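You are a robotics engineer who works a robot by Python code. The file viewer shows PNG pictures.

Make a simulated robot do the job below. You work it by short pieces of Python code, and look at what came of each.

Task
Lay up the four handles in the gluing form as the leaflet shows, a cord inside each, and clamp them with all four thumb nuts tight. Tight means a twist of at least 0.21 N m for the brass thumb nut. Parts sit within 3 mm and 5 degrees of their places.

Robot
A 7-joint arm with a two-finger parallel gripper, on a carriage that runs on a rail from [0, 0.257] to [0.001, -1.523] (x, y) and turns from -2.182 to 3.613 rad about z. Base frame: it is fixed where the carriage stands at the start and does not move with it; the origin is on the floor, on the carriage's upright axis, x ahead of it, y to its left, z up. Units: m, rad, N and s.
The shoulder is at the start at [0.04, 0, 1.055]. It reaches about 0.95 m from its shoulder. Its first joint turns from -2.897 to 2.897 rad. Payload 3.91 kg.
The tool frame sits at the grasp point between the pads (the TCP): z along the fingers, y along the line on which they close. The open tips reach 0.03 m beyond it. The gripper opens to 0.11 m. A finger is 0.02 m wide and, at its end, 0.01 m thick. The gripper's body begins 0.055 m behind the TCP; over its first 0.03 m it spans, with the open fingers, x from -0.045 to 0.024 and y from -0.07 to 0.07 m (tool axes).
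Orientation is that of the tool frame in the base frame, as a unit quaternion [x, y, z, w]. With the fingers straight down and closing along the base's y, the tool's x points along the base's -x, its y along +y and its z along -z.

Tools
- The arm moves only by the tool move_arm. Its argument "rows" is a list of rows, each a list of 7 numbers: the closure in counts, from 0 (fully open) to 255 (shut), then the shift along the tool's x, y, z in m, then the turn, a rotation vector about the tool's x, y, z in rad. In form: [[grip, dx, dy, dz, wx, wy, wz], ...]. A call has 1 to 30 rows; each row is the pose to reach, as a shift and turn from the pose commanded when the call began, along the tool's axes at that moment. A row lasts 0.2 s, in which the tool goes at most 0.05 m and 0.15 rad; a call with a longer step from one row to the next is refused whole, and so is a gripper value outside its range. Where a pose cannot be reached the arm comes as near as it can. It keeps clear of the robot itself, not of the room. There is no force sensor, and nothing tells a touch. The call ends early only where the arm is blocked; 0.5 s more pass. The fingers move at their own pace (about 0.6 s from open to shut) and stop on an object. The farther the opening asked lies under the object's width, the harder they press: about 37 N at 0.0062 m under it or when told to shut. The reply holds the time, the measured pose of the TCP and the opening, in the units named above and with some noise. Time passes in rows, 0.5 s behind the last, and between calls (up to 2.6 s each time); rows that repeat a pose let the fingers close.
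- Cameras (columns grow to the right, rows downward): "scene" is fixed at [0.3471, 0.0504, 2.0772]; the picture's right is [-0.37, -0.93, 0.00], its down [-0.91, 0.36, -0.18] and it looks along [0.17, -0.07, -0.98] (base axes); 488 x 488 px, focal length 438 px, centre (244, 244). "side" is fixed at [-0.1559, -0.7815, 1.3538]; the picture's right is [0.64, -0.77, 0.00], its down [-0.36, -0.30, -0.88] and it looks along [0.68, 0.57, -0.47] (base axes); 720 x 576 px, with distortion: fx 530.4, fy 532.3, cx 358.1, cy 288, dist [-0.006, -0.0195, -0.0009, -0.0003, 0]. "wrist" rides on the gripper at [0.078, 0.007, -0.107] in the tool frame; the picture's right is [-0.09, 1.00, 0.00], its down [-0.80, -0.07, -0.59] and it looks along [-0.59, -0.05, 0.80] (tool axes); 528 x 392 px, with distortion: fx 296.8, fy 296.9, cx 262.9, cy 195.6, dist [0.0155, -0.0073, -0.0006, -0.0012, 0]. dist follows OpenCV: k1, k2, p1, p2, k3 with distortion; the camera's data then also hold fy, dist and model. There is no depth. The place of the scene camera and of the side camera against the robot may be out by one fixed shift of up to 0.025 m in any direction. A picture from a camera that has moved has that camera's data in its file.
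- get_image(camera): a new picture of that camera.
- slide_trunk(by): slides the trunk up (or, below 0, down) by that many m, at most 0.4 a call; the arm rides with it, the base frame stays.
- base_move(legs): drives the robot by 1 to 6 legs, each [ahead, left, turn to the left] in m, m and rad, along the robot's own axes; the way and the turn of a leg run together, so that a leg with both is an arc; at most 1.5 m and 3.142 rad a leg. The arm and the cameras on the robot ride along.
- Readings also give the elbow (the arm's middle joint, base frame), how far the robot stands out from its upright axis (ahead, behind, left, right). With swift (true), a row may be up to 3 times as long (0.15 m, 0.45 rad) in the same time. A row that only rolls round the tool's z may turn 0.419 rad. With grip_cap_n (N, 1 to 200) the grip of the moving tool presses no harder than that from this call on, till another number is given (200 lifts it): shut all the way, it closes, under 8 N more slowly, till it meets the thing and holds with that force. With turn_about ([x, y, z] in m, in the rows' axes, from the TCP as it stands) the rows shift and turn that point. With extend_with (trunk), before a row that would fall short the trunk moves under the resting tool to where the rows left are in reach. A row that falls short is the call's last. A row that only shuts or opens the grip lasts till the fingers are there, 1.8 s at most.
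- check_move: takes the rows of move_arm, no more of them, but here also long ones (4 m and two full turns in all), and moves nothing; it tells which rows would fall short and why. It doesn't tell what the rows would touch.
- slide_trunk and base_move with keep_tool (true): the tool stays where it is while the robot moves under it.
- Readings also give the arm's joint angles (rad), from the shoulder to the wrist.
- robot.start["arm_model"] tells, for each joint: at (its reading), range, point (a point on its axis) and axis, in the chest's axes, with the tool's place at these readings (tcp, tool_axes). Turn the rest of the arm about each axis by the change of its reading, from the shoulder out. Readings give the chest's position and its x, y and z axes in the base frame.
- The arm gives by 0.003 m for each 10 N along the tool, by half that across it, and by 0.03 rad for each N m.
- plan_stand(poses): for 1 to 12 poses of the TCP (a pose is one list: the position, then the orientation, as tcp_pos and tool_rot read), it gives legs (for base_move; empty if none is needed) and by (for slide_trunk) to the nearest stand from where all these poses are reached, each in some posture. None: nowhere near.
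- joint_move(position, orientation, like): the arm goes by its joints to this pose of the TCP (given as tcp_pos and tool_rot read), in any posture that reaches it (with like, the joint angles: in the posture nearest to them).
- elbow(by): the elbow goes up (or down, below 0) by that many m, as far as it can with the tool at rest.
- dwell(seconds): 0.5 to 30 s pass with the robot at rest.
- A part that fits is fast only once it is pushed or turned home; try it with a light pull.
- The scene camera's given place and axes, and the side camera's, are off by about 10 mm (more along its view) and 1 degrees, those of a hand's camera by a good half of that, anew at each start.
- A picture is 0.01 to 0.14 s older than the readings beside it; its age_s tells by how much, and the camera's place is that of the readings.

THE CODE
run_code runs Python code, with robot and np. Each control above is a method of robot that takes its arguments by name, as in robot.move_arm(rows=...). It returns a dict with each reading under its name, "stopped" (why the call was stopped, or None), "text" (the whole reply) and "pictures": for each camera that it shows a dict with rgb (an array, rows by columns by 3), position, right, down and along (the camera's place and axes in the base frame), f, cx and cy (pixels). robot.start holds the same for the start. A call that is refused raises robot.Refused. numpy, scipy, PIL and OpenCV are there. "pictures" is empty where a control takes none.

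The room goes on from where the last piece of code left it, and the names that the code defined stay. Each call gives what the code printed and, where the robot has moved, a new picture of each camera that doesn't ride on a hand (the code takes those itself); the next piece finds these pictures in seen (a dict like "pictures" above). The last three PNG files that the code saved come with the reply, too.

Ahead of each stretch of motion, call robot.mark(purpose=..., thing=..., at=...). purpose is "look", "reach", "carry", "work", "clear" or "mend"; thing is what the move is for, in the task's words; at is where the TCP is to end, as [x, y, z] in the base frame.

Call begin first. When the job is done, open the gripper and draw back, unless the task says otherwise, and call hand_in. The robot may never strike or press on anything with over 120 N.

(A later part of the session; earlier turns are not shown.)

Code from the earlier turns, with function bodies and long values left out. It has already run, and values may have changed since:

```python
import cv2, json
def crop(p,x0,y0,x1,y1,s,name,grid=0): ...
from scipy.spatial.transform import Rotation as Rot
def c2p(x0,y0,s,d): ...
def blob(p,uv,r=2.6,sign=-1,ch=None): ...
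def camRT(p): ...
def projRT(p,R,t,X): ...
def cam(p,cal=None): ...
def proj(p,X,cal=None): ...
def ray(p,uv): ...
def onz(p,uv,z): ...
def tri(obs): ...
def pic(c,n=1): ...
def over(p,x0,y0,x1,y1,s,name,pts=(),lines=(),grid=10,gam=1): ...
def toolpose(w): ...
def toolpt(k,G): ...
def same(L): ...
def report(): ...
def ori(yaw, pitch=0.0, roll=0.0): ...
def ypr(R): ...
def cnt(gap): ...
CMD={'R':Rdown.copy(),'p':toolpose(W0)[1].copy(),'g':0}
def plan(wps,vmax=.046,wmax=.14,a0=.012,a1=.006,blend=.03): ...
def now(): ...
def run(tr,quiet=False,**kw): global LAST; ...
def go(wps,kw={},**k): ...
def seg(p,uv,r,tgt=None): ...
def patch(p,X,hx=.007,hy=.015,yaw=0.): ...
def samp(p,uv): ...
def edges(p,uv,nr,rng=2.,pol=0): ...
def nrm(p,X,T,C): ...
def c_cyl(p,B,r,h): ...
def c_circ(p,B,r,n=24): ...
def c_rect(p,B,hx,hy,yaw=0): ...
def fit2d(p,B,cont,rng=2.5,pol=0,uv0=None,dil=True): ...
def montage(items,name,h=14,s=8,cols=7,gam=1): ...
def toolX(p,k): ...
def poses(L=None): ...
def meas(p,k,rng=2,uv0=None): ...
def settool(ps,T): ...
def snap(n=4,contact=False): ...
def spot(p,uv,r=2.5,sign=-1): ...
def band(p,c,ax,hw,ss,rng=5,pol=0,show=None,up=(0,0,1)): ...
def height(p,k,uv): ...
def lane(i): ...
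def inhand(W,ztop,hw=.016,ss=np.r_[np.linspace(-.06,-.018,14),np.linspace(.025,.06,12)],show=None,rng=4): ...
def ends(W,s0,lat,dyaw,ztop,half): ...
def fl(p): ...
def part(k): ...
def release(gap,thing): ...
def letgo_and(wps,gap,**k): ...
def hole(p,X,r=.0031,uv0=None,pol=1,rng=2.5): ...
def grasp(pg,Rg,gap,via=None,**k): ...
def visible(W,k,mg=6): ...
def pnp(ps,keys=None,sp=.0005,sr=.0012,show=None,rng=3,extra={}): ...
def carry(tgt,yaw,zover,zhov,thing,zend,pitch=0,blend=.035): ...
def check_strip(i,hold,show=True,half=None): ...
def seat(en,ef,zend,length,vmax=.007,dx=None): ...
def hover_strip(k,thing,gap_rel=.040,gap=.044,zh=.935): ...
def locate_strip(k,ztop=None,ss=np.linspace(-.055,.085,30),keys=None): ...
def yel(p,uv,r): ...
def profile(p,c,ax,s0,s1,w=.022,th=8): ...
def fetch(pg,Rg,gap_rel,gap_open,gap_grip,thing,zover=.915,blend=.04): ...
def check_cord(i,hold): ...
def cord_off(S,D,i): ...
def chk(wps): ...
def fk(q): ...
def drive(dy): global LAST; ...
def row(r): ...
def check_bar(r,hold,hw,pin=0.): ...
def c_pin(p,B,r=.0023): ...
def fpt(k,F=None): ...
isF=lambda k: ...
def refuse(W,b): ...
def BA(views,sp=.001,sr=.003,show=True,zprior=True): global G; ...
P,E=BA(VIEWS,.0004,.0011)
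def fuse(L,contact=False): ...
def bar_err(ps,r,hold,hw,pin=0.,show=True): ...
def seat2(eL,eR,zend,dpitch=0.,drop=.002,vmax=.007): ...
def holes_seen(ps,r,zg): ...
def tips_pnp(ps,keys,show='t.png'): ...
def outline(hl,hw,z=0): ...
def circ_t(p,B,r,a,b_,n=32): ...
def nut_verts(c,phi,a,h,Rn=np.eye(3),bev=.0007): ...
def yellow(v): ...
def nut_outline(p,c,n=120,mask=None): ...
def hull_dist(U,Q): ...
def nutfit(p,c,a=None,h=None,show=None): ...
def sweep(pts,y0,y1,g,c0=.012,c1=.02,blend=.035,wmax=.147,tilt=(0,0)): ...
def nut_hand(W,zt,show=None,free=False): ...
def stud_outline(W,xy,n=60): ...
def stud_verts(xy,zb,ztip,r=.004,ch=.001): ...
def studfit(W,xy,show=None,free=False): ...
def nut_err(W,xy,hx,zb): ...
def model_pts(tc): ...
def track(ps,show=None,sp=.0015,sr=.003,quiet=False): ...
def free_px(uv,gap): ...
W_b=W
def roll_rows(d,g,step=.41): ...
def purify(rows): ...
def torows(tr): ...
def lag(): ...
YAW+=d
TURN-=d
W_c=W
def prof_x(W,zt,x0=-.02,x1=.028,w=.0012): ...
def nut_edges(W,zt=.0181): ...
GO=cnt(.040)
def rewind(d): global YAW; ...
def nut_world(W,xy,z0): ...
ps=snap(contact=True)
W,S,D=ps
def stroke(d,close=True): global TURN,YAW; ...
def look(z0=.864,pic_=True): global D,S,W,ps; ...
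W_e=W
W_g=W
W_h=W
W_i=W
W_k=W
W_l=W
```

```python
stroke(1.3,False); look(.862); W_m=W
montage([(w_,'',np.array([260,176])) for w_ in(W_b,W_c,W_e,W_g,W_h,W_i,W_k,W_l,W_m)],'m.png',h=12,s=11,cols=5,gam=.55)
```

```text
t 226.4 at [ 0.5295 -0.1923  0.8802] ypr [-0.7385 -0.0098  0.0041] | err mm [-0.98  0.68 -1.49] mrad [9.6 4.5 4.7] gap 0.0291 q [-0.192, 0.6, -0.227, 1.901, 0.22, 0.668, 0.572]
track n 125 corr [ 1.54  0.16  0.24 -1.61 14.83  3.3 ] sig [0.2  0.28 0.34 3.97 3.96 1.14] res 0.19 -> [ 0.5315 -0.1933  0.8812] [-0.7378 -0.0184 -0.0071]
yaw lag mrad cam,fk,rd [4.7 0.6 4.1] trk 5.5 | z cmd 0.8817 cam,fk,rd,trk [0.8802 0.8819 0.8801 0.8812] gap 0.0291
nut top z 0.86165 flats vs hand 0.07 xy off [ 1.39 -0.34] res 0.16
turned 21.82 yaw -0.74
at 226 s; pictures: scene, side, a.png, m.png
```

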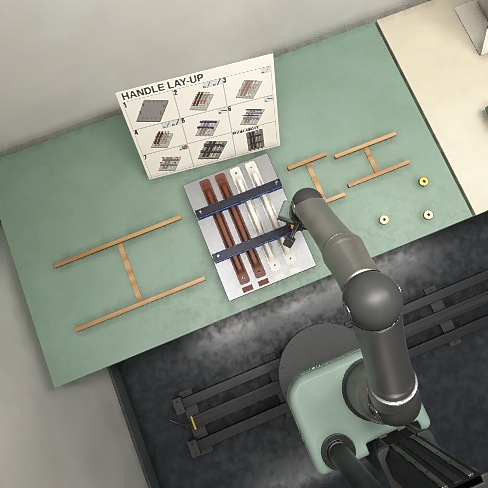

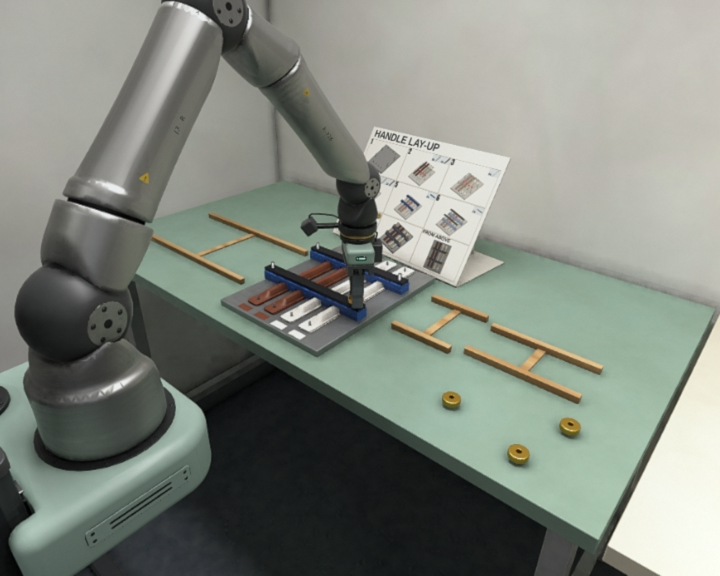

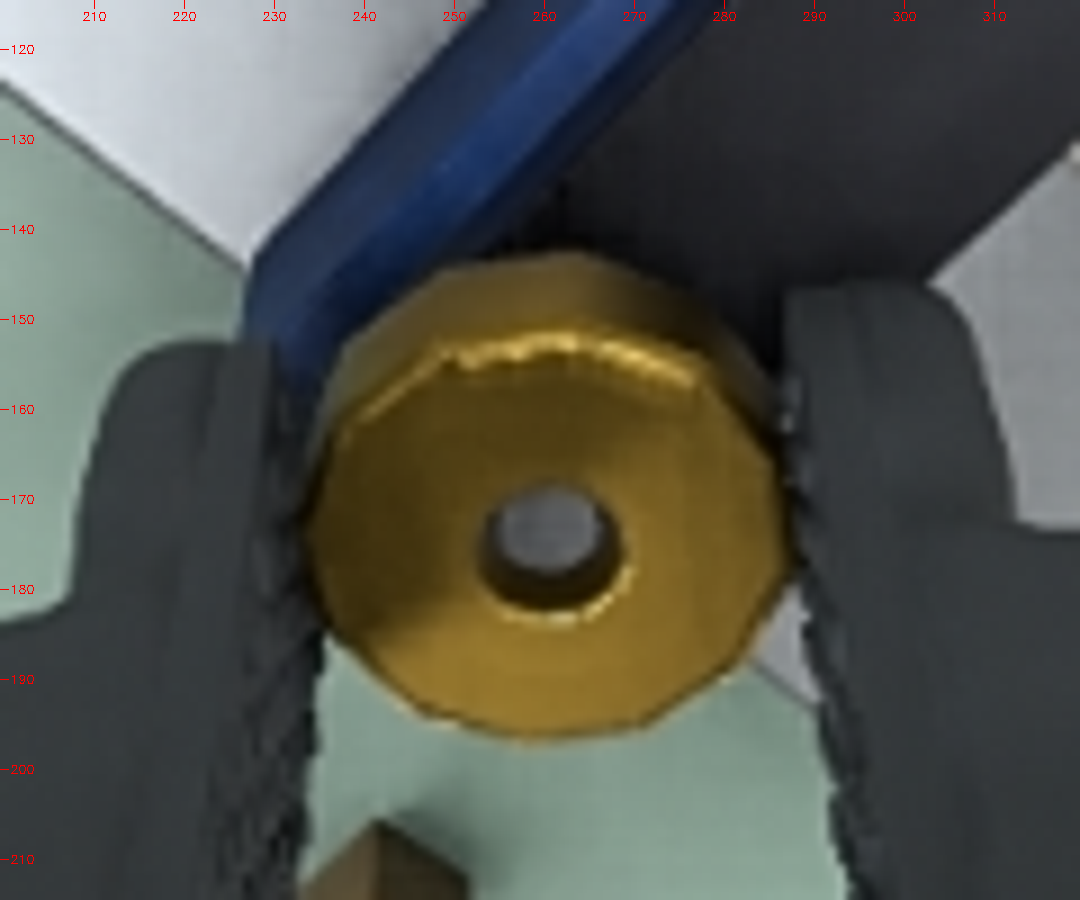

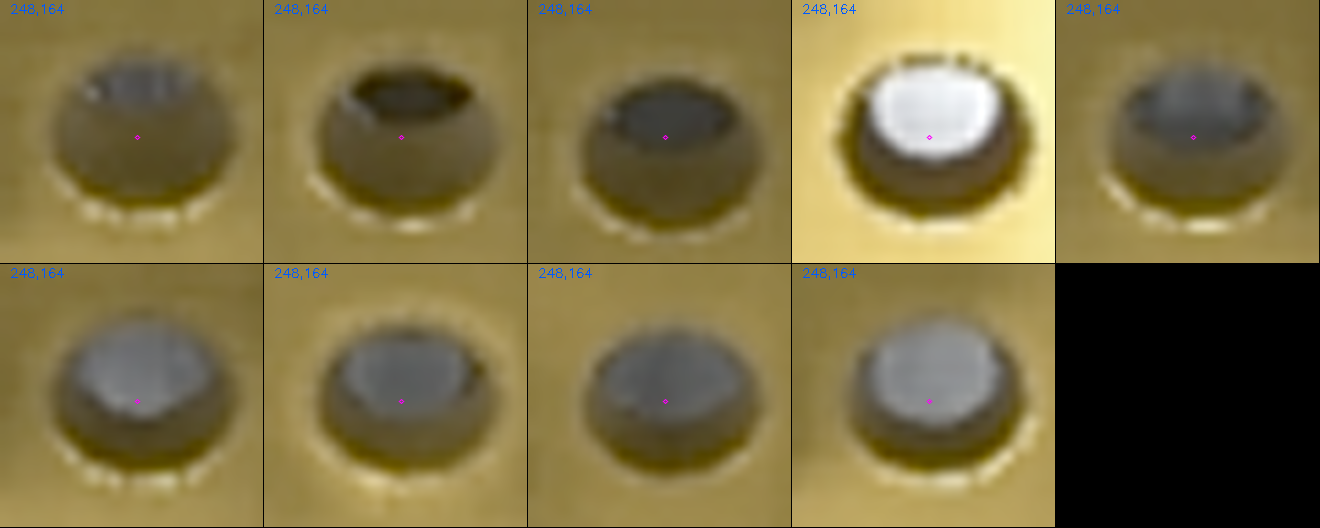

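```python
stroke(1.3,False); look(.8615); W_n=W
```

```text
t 227.8 at [ 0.53   -0.1922  0.8796] ypr [-2.0391 -0.0046 -0.0054] | err mm [-0.44  0.78 -2.12] mrad [6.6 2.7 4.1] gap 0.0291 q [-0.454, 0.665, -0.567, 1.902, 0.529, 0.73, 1.621]
track n 133 corr [ 1.58  1.13  2.59 -3.31 -4.7   2.54] sig [0.19 0.26 0.42 3.18 2.   1.24] res 0.13 -> [ 0.5317 -0.1925  0.8834] [-2.0395 -0.0029  0.0008]
yaw lag mrad cam,fk,rd [4.1 0.  1.7] trk 3.7 | z cmd 0.8817 cam,fk,rd,trk [0.8796 0.8817 0.8801 0.8834] gap 0.0291
nut top z 0.86248 flats vs hand 0.044 xy off [ 1.14 -0.48] res 0.19
turned 23.12 yaw -2.04
at 228 s; pictures: scene, side, a.png
```

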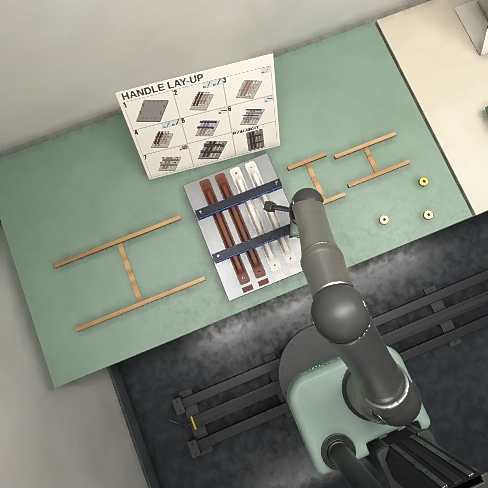

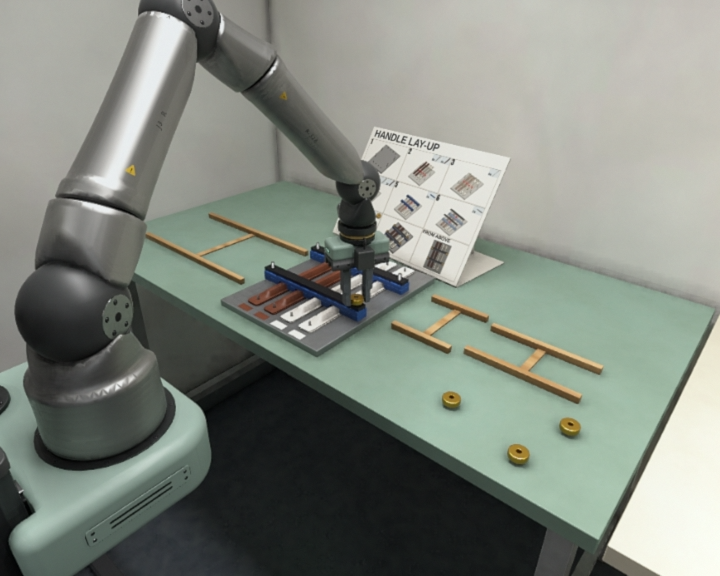

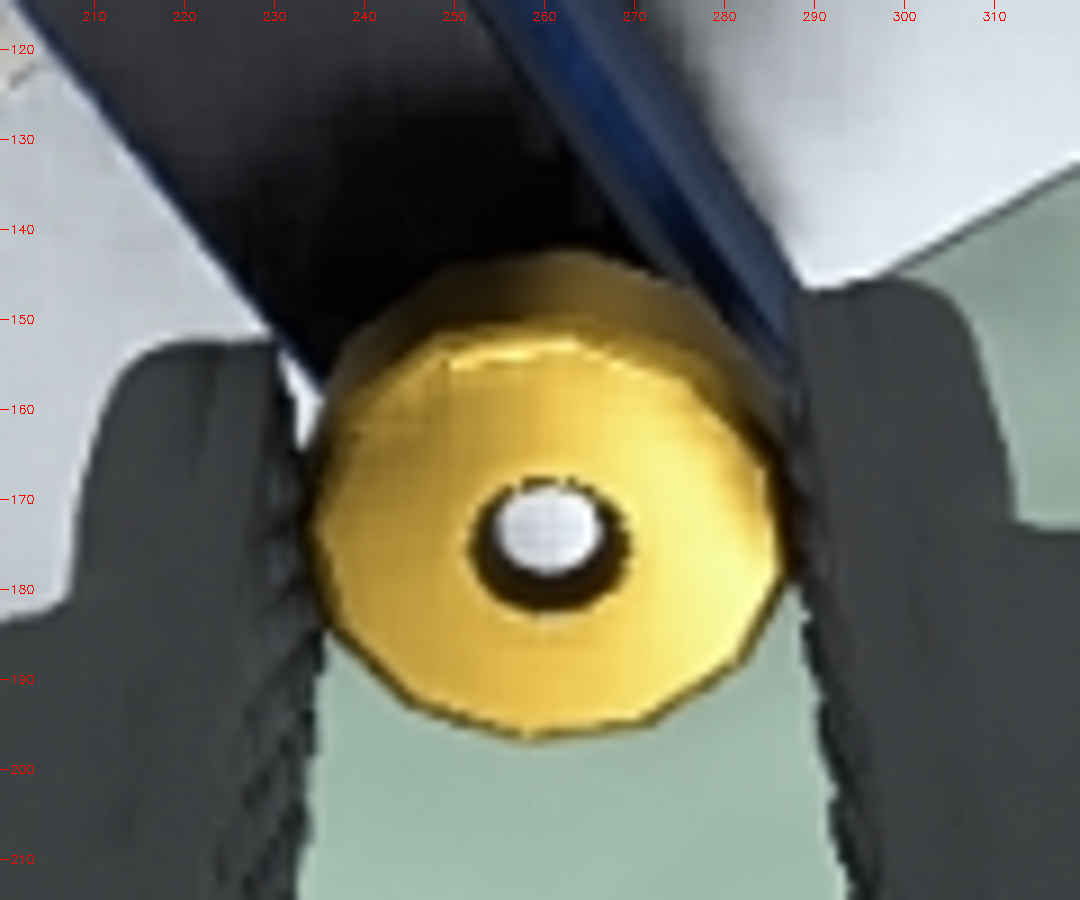

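```python
stroke(1.35,False); look(.8615); W_o=W
```

```text
t 229.7 at [ 0.5302 -0.1918  0.8806] ypr [ 2.8929 -0.0008 -0.004 ] | err mm [-0.27  1.13 -1.13] mrad [ 3.6 -1.8  3. ] gap 0.0291 q [-0.66, 0.784, -0.86, 1.904, 0.808, 0.843, 2.759]
track n 103 corr [ 0.27 -0.04  0.65 -2.19 -3.4  -0.02] sig [0.46 0.16 0.5  2.71 3.67 1.85] res 0.15 -> [ 0.5304 -0.1937  0.8813] [ 2.8899 -0.0032 -0.0035]
yaw lag mrad cam,fk,rd [ 3.  -1.5  0.9] trk -0.1 | z cmd 0.8817 cam,fk,rd,trk [0.8806 0.8811 0.88   0.8813] gap 0.0291
nut top z 0.86159 flats vs hand 0.043 xy off [-0.1  -0.03] res 0.06
turned 24.47 yaw -3.39
at 230 s; pictures: scene, side, a.png
```

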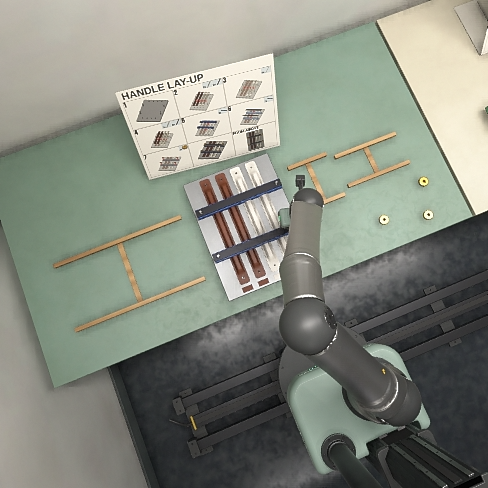

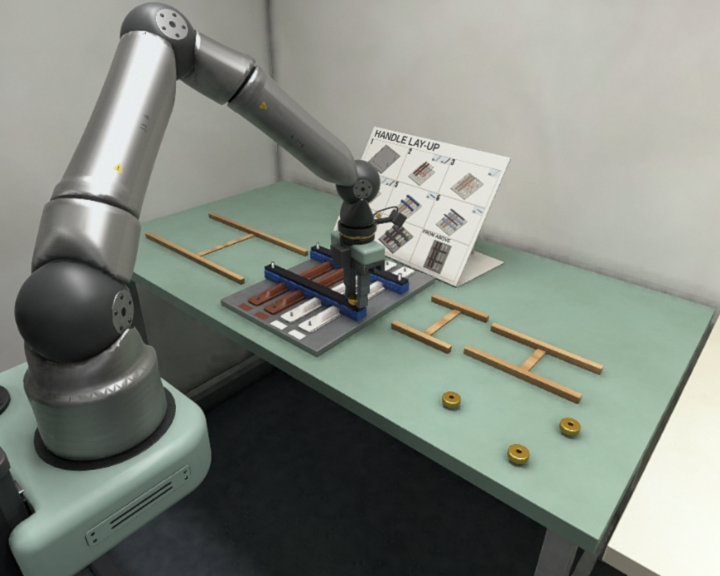

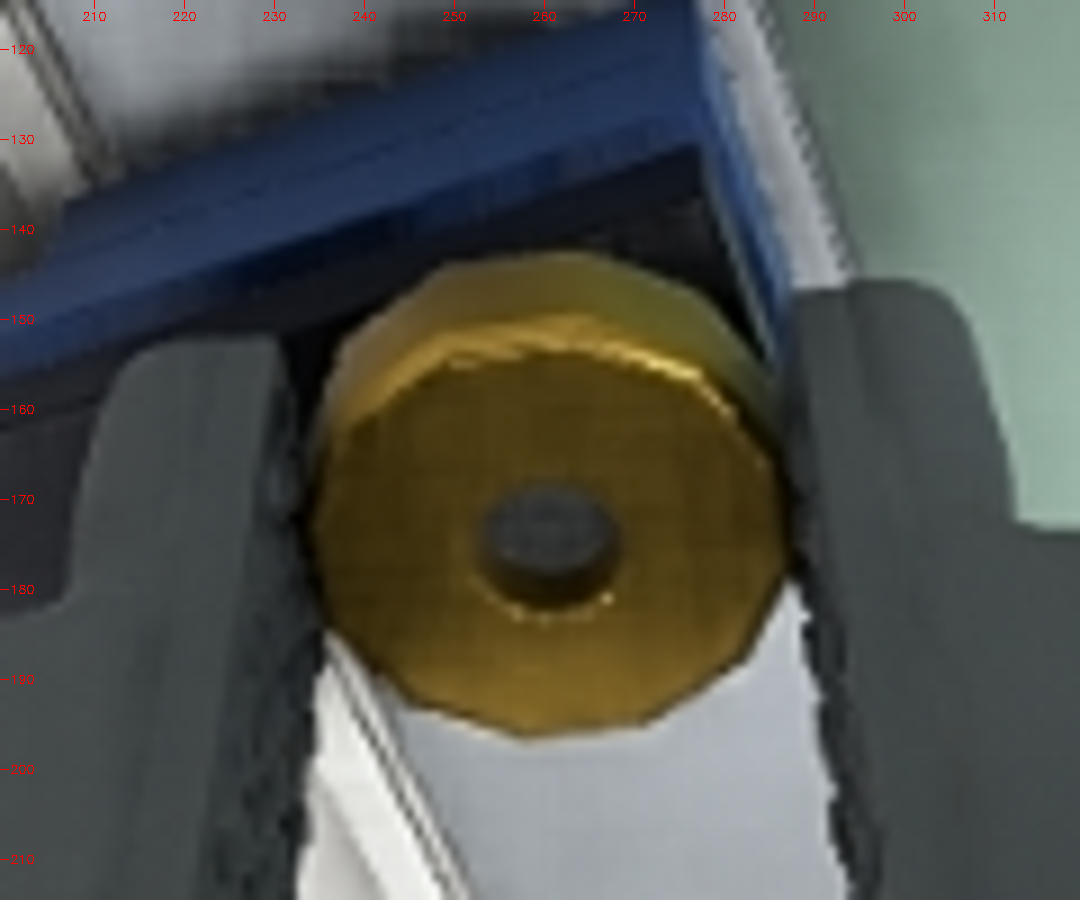

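```python
def rewind(d,dz=0.):
    global YAW
    tr=[(CMD['p'].copy(),CMD['R'],GO)]
    if dz:
        R0=CMD['R']; p1=CMD['p']+[0,0,dz]; n=int(np.ceil((d-.14-.2)/.415)); A=np.r_[.14,.14+(d-.34)*(np.arange(n)+1)/n,d]
        tr+=[(p1,R0@Rot.from_rotvec([0,0,-a]).as_matrix(),GO) for a in A]
    else: tr+=roll_rows(d,GO)
    run(tr); YAW+=d
rewind(2*np.pi,-.0012); look(.8615,pic_=False); W_p=W
stroke(1.3); look(.8612); W_q=W
```

```text
t 234.7 at [ 0.5298 -0.1922  0.8797] ypr [ 2.8946  0.002  -0.0039] | err mm [-0.71  0.78 -0.82] mrad [4.3 1.  4.6] gap 0.0397 q [0.48, 0.686, 0.635, 1.902, -0.579, 0.747, -2.403]
track n 95 corr [ 0.01  0.14  0.31 -2.93 -2.45  0.12] sig [0.44 0.18 0.49 2.82 3.49 1.83] res 0.15 -> [ 0.5299 -0.1938  0.8812] [ 2.8913 -0.0002 -0.0014]
yaw lag mrad cam,fk,rd [ 4.6 -0.7  2.9] trk 1.3 | z cmd 0.8805 cam,fk,rd,trk [0.8797 0.882  0.8799 0.8812] gap 0.0397
nut top z 0.86095 flats vs hand 0.069 xy off [-0.43  0.05] res 0.15
turned 24.47 yaw 2.89
t 236.9 at [ 0.5297 -0.1924  0.8794] ypr [1.5977 0.0083 0.0006] | err mm [-0.75  0.6  -1.06] mrad [8.3 0.7 7.8] gap 0.0291 q [0.25, 0.613, 0.33, 1.902, -0.29, 0.674, -1.342]
track n 171 corr [  0.59   1.3    1.35 -17.     1.63   4.5 ] sig [0.21 0.24 0.23 4.56 1.32 1.01] res 0.33 -> [ 0.5307 -0.1923  0.882 ] [ 1.6    -0.0087  0.0026]
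yaw lag mrad cam,fk,rd [7.8 4.4 6.3] trk 10.0 | z cmd 0.8805 cam,fk,rd,trk [0.8794 0.8818 0.8797 0.882 ] gap 0.0291
nut top z 0.86246 flats vs hand 0.057 xy off [0.55 0.77] res 0.07
turned 25.77 yaw 1.59
at 237 s; pictures: scene, side, a.png
```

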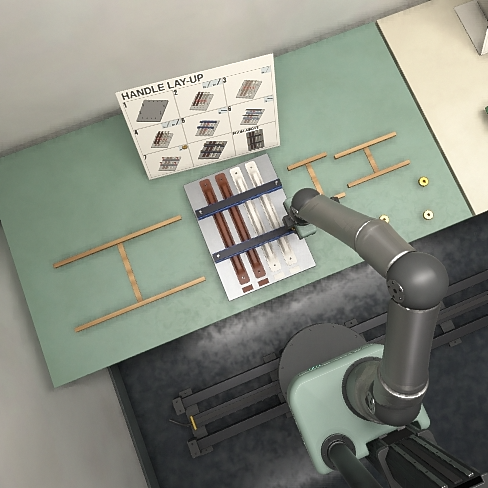

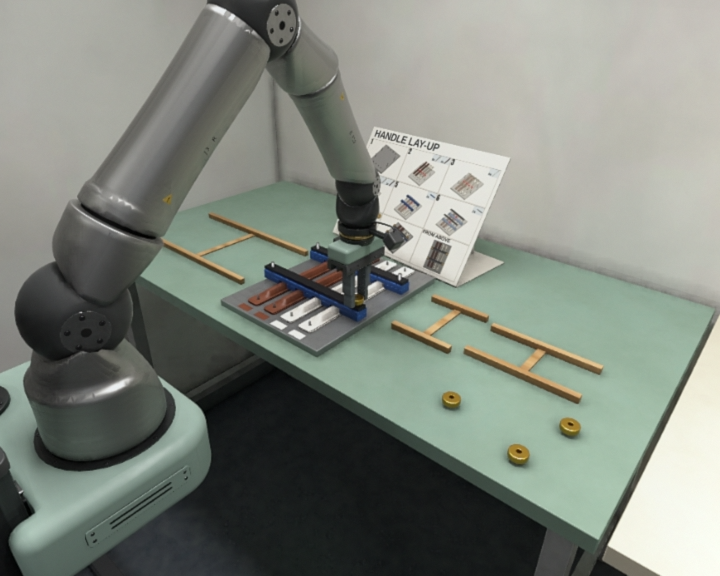

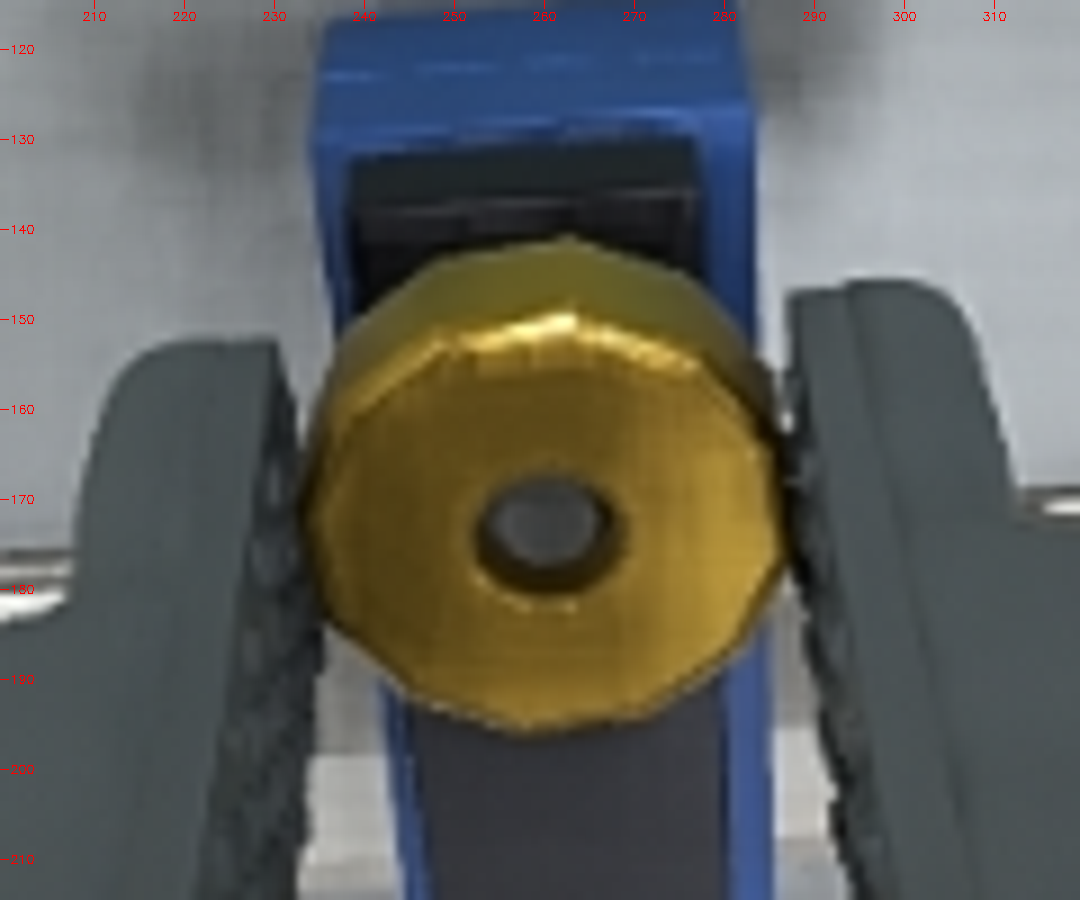

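```python
stroke(.8,False); look(.8612); W_r=W
```

```text
t 237.7 at [ 0.5297 -0.1937  0.8795] ypr [0.795  0.0023 0.0028] | err mm [-0.77 -0.76 -1.04] mrad [3.6 0.4 5. ] gap 0.0294 q [0.091, 0.592, 0.129, 1.904, -0.112, 0.653, -0.686]
track n 147 corr [ 0.01  1.3  -1.65 -0.66  6.77  3.05] sig [0.41 0.16 0.51 2.5  3.34 1.42] res 0.22 -> [ 0.53   -0.1935  0.8793] [ 0.7959 -0.0026  0.0074]
yaw lag mrad cam,fk,rd [5.  1.4 4.8] trk 6.0 | z cmd 0.8805 cam,fk,rd,trk [0.8795 0.8812 0.8814 0.8793] gap 0.0294
nut top z 0.86016 flats vs hand -0.2 xy off [0.16 0.49] res 0.1
turned 26.57 yaw 0.79
at 238 s; pictures: scene, side, a.png
```

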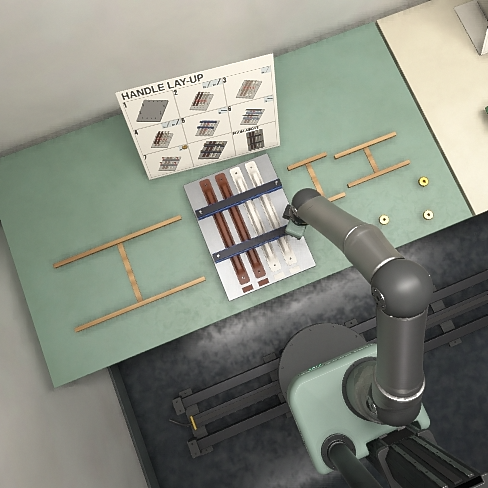

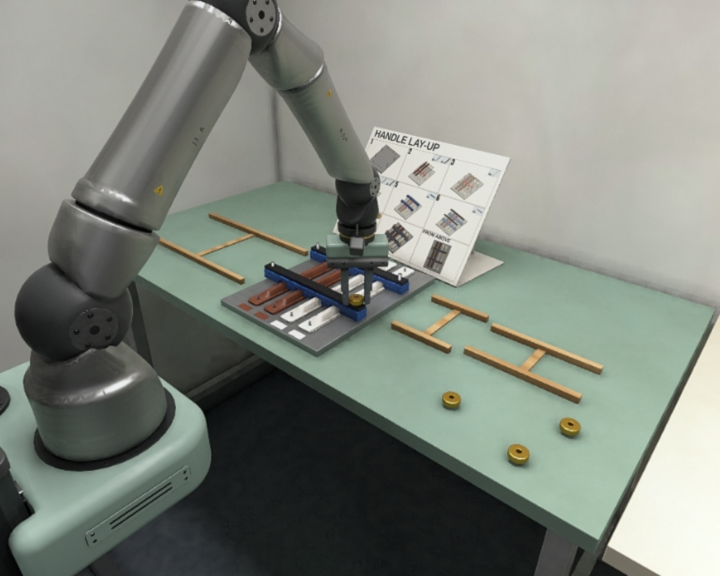

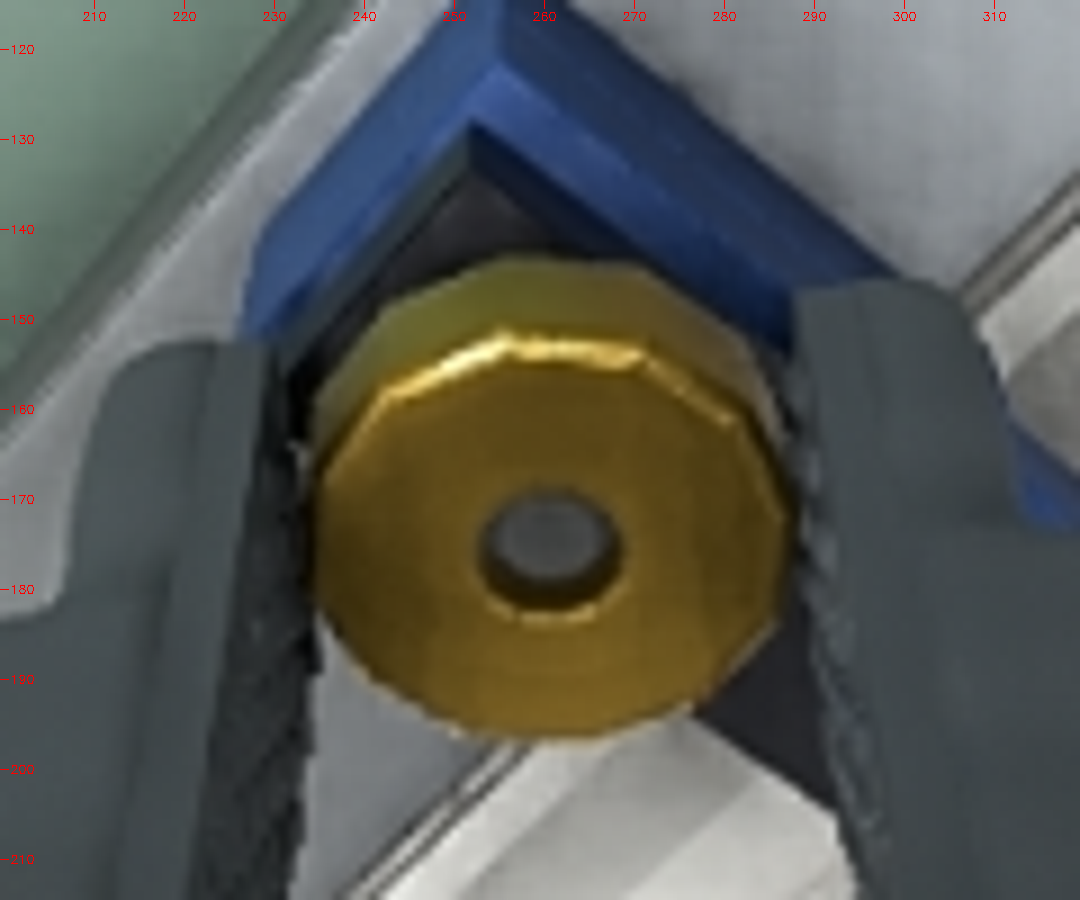

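```python
run(roll_rows(-.3,255,step=.16),grip_cap_n=30); YAW-=.3; TURN+=.3
z,rel=look(.8605); W_s=W
print('nut angle',(ypr(W['tool'][0])[0]+rel)%(np.pi/6))
```

```text
t 238.7 at [ 0.5284 -0.1928  0.8804] ypr [0.5001 0.0041 0.0012] | err mm [-2.09  0.15 -0.09] mrad [ 3.  -3.  10.1] gap 0.0285 q [0.033, 0.588, 0.058, 1.906, -0.045, 0.648, -0.445]
track n 76 corr [ 0.41  0.01 -0.18 -2.67  0.67  1.51] sig [0.44 0.24 0.45 2.55 3.11 3.25] res 0.2 -> [ 0.5301 -0.1941  0.881 ] [0.4991 0.0014 0.0013]
yaw lag mrad cam,fk,rd [10.1  6.2  9.2] trk 9.2 | z cmd 0.8805 cam,fk,rd,trk [0.8804 0.8813 0.8814 0.8809] gap 0.0285
nut top z 0.86163 flats vs hand -0.022 xy off [ 0.38 -0.33] res 0.08
turned 26.87 yaw 0.49
nut angle 0.47726559384345557
at 239 s; pictures: scene, side, a.png
```

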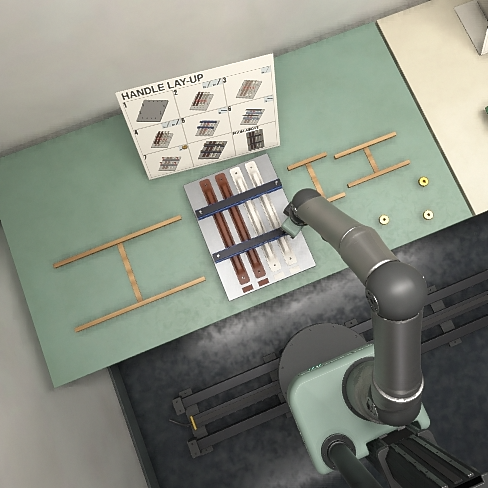

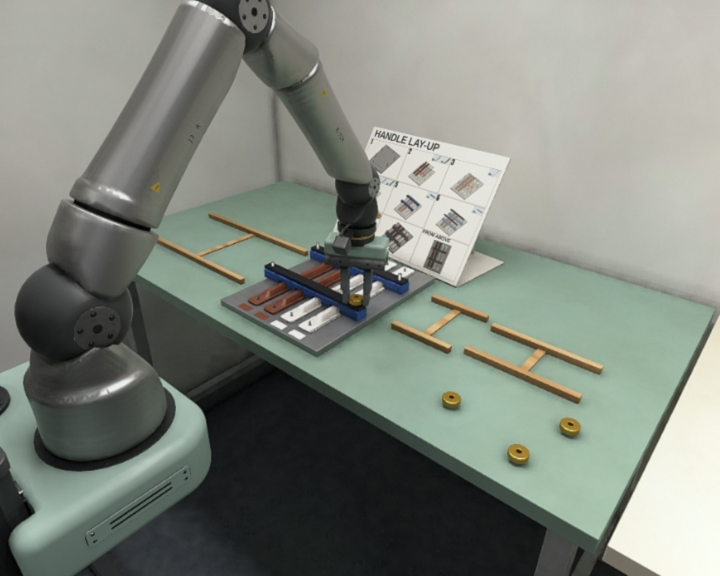

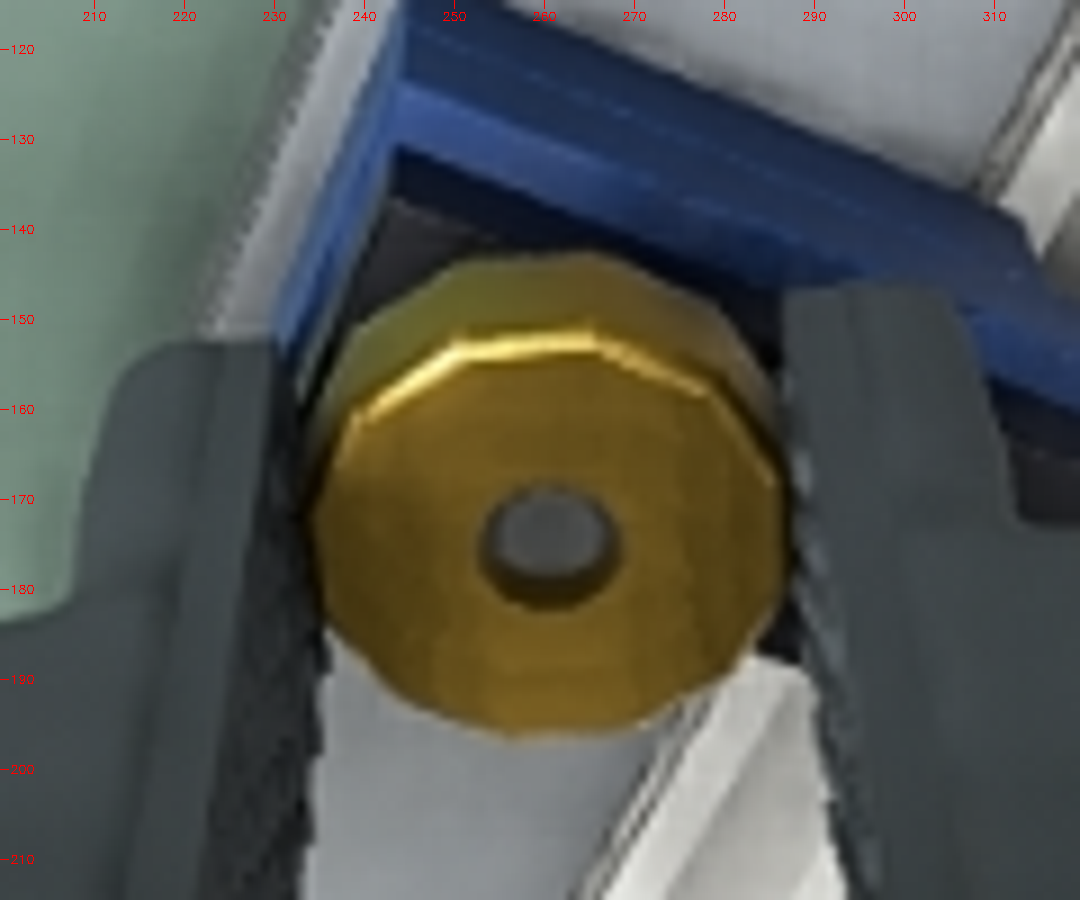

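```python
run(roll_rows(-.2,255,step=.11)); YAW-=.2; TURN+=.2
z,rel=look(.8612); W_t=W
print('nut angle',(ypr(W['tool'][0])[0]+rel)%(np.pi/6))
```

```text
t 239.4 at [ 0.5299 -0.1928  0.8804] ypr [ 0.3055 -0.0016  0.0067] | err mm [-0.54  0.16 -0.07] mrad [ 5.9  3.5 15.6] gap 0.0285 q [-0.003, 0.59, 0.01, 1.901, -0.002, 0.654, -0.29]
track n 88 corr [ 0.71  1.06 -0.78 -1.42  2.47  5.98] sig [0.58 0.19 0.49 2.73 4.57 2.73] res 0.15 -> [ 0.531  -0.1936  0.8803] [ 0.3104 -0.0045  0.0051]
yaw lag mrad cam,fk,rd [15.6 12.9 17.3] trk 20.5 | z cmd 0.8805 cam,fk,rd,trk [0.8804 0.8812 0.8814 0.8803] gap 0.0285
nut top z 0.86101 flats vs hand -0.003 xy off [1.12 0.08] res 0.1
turned 27.07 yaw 0.29
nut angle 0.30714203496098447
at 239 s; pictures: scene, side, a.png
```

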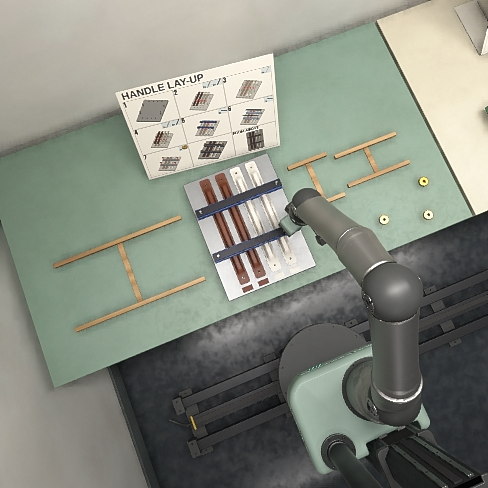

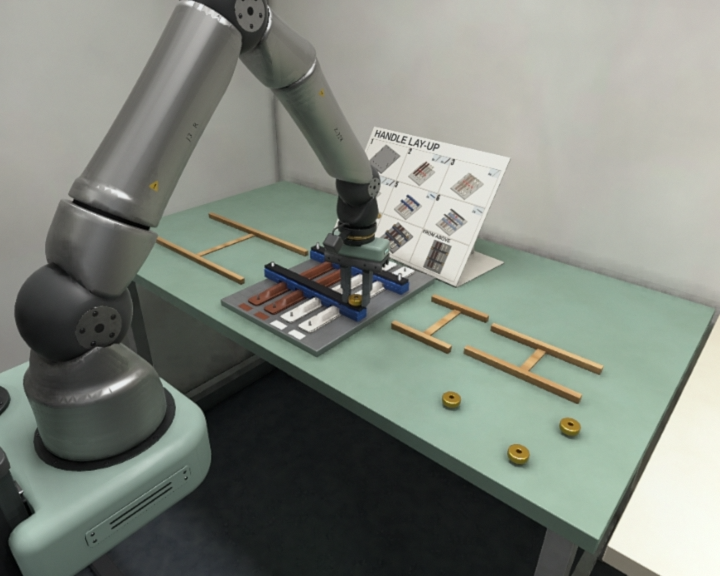

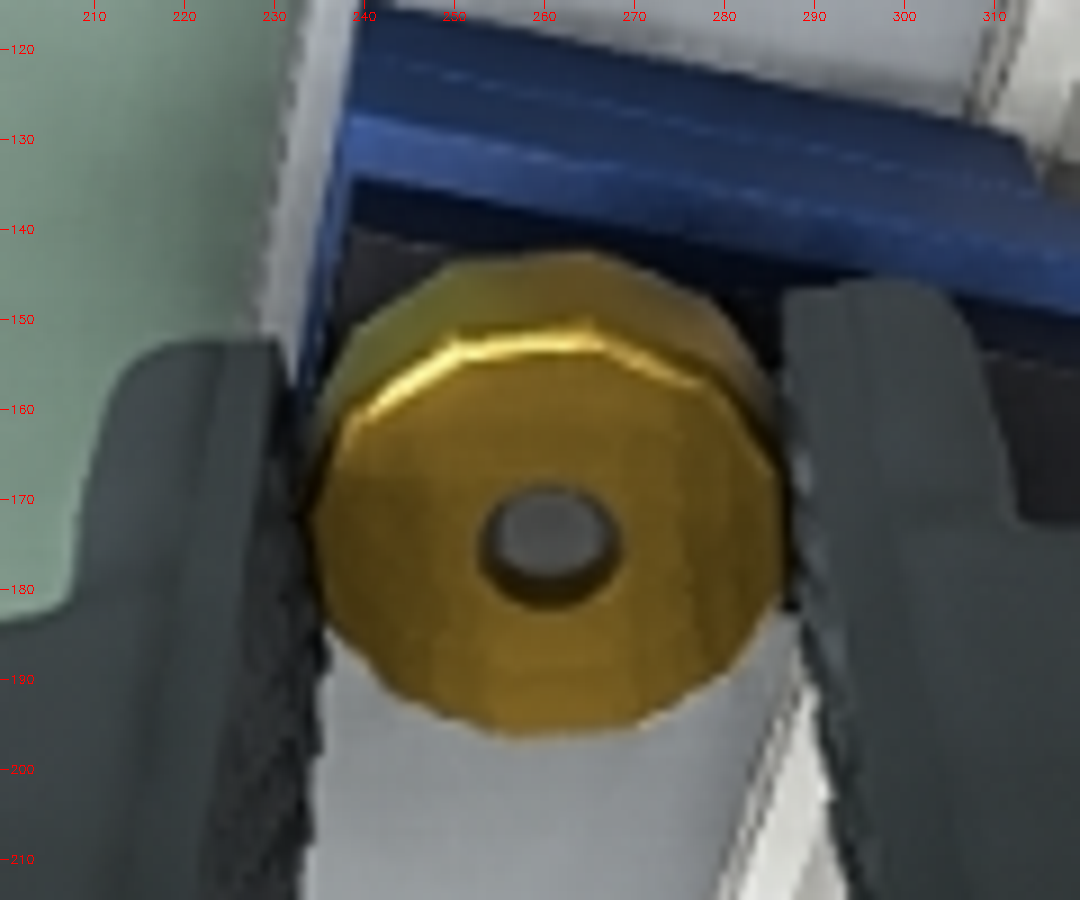

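```python
robot.mark(purpose='clear',thing='first brass thumb nut',at=fl(CMD['p']))
run([(CMD['p'].copy(),CMD['R'],cnt(.044))])
z,rel=look(.8612); W_u=W
print('nut angle',(ypr(W['tool'][0])[0]+rel)%(np.pi/6))
def shift_between(A,B,box):
    x0,y0,x1,y1=box; a=cv2.cvtColor(A['rgb'],cv2.COLOR_RGB2GRAY).astype(np.float32); b=cv2.cvtColor(B['rgb'],cv2.COLOR_RGB2GRAY).astype(np.float32)
    m=np.zeros(a.shape,np.uint8); m[y0:y1,x0:x1]=1; M=np.eye(2,3,dtype=np.float32)
    cc,M=cv2.findTransformECC(a,b,M,cv2.MOTION_EUCLIDEAN,(3,100,1e-6),m,3); c=np.array([(x0+x1)/2,(y0+y1)/2,1]); return round(cc,3),np.arctan2(M[1,0],M[0,0])*1e3,M@c-c[:2]
print('background',shift_between(W_t,W_u,(10,5,520,135)),'nut',shift_between(W_t,W_u,(240,140,282,200)))
```

```text
t 239.9 at [ 0.5295 -0.193   0.8805] ypr [ 0.2961 -0.0032  0.0048] | err mm [-0.99  0.    0.02] mrad [3.7 4.5 6.2] gap 0.0435 q [-0.005, 0.59, 0.007, 1.901, 0.002, 0.653, -0.281]
track n 87 corr [ 0.48  1.02 -0.63 -1.72  1.97  6.77] sig [0.57 0.2  0.5  2.93 4.21 2.72] res 0.17 -> [ 0.5308 -0.1937  0.8805] [ 0.2998 -0.0038  0.004 ]
yaw lag mrad cam,fk,rd [6.2 0.2 7.1] trk 9.8 | z cmd 0.8805 cam,fk,rd,trk [0.8805 0.8812 0.8814 0.8805] gap 0.0435
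nut top z 0.8608 flats vs hand 0.025 xy off [1.13 0.12] res 0.15
turned 27.07 yaw 0.29
nut angle 0.3244174412992042
background (0.997, np.float32(-7.384976), array([-0.3033,  0.0851])) nut (0.965, np.float32(-10.939042), array([0.1131, 0.0867]))
at 240 s; pictures: scene, side, a.png
```

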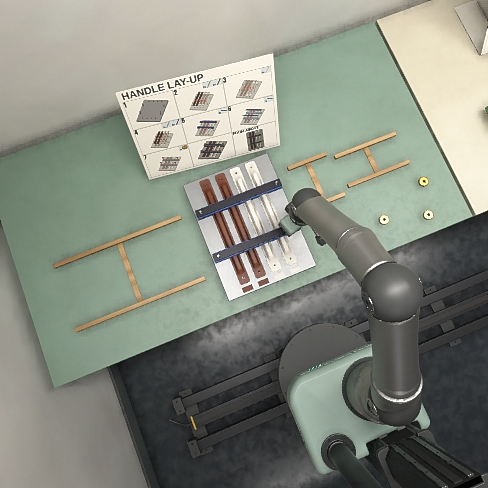

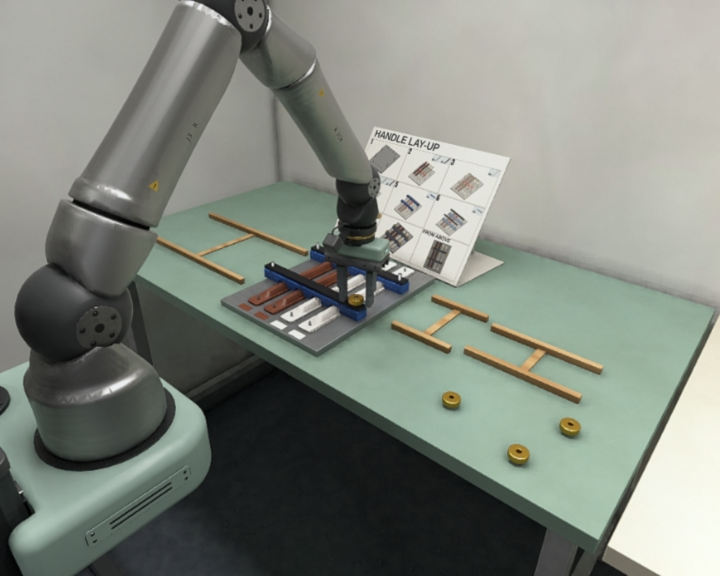

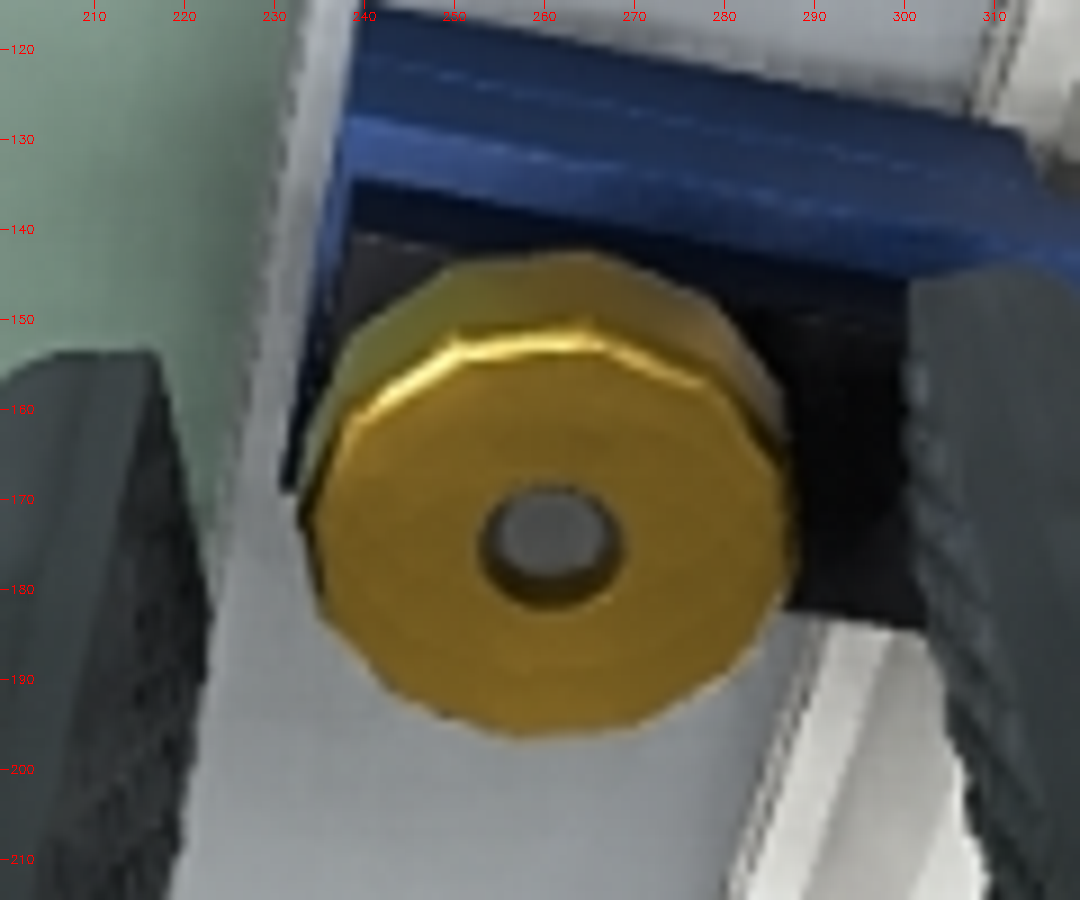

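```python
ZG=.8335
def to_nut(key,y1,name,zh=.872):
    global YAW,ps,W,S,D
    N=P[key]; robot.mark(purpose='reach',thing=name,at=[float(N[0]),float(N[1]),ZG]); g=cnt(.046)
    tr=sweep([[*CMD['p'][:2],.915],[N[0],N[1],.912],[N[0],N[1],zh]],YAW,y1,g,c0=.004,c1=.0,blend=.04); print('rows',len(tr))
    run(tr); YAW=y1
    ps=snap(); W,S,D=ps; poses(); it=[]
    x,res,n=nutfit(W,N,a=.0142,h=.0096,show=it); print('nut',x,res,n,'vs expected mm',(x[:2]-N[:2])*1e3); print(nutfit(W,N)[0])
    montage(it,'m.png',h=40,s=8,cols=1); return x
x=to_nut('N2',1.1,'second brass thumb nut')
crop(D,250,210,430,340,6,'b.png',20)
```

```text
rows 13
t 242.9 at [ 0.4526 -0.4608  0.8702] ypr [1.105  0.007  0.0061] | err mm [ 0.78 -1.31 -1.8 ] mrad [9.  2.3 5. ] gap 0.0465 q [0.696, 0.611, 0.162, 1.911, -0.143, 0.639, -1.546]
cmd [ 0.4518 -0.4595  0.872 ] [ 1.1 -0.   0. ] 
 cam [ 0.4526 -0.4608  0.8702] [1.105  0.007  0.0061] 
 fk  [ 0.4515 -0.4627  0.8714] [1.0988 0.0083 0.0076] 
 rd  [ 0.4521 -0.4613  0.8704] [1.1028 0.0086 0.0064]
nut [ 0.4513 -0.4594  0.1915  0.0145  0.011 ] 0.22491625443267438 120 vs expected mm [-0.4697  0.0155]
[ 0.4512 -0.4596  0.195   0.0141  0.009 ]
at 243 s; pictures: scene, side, m.png, b.png
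```

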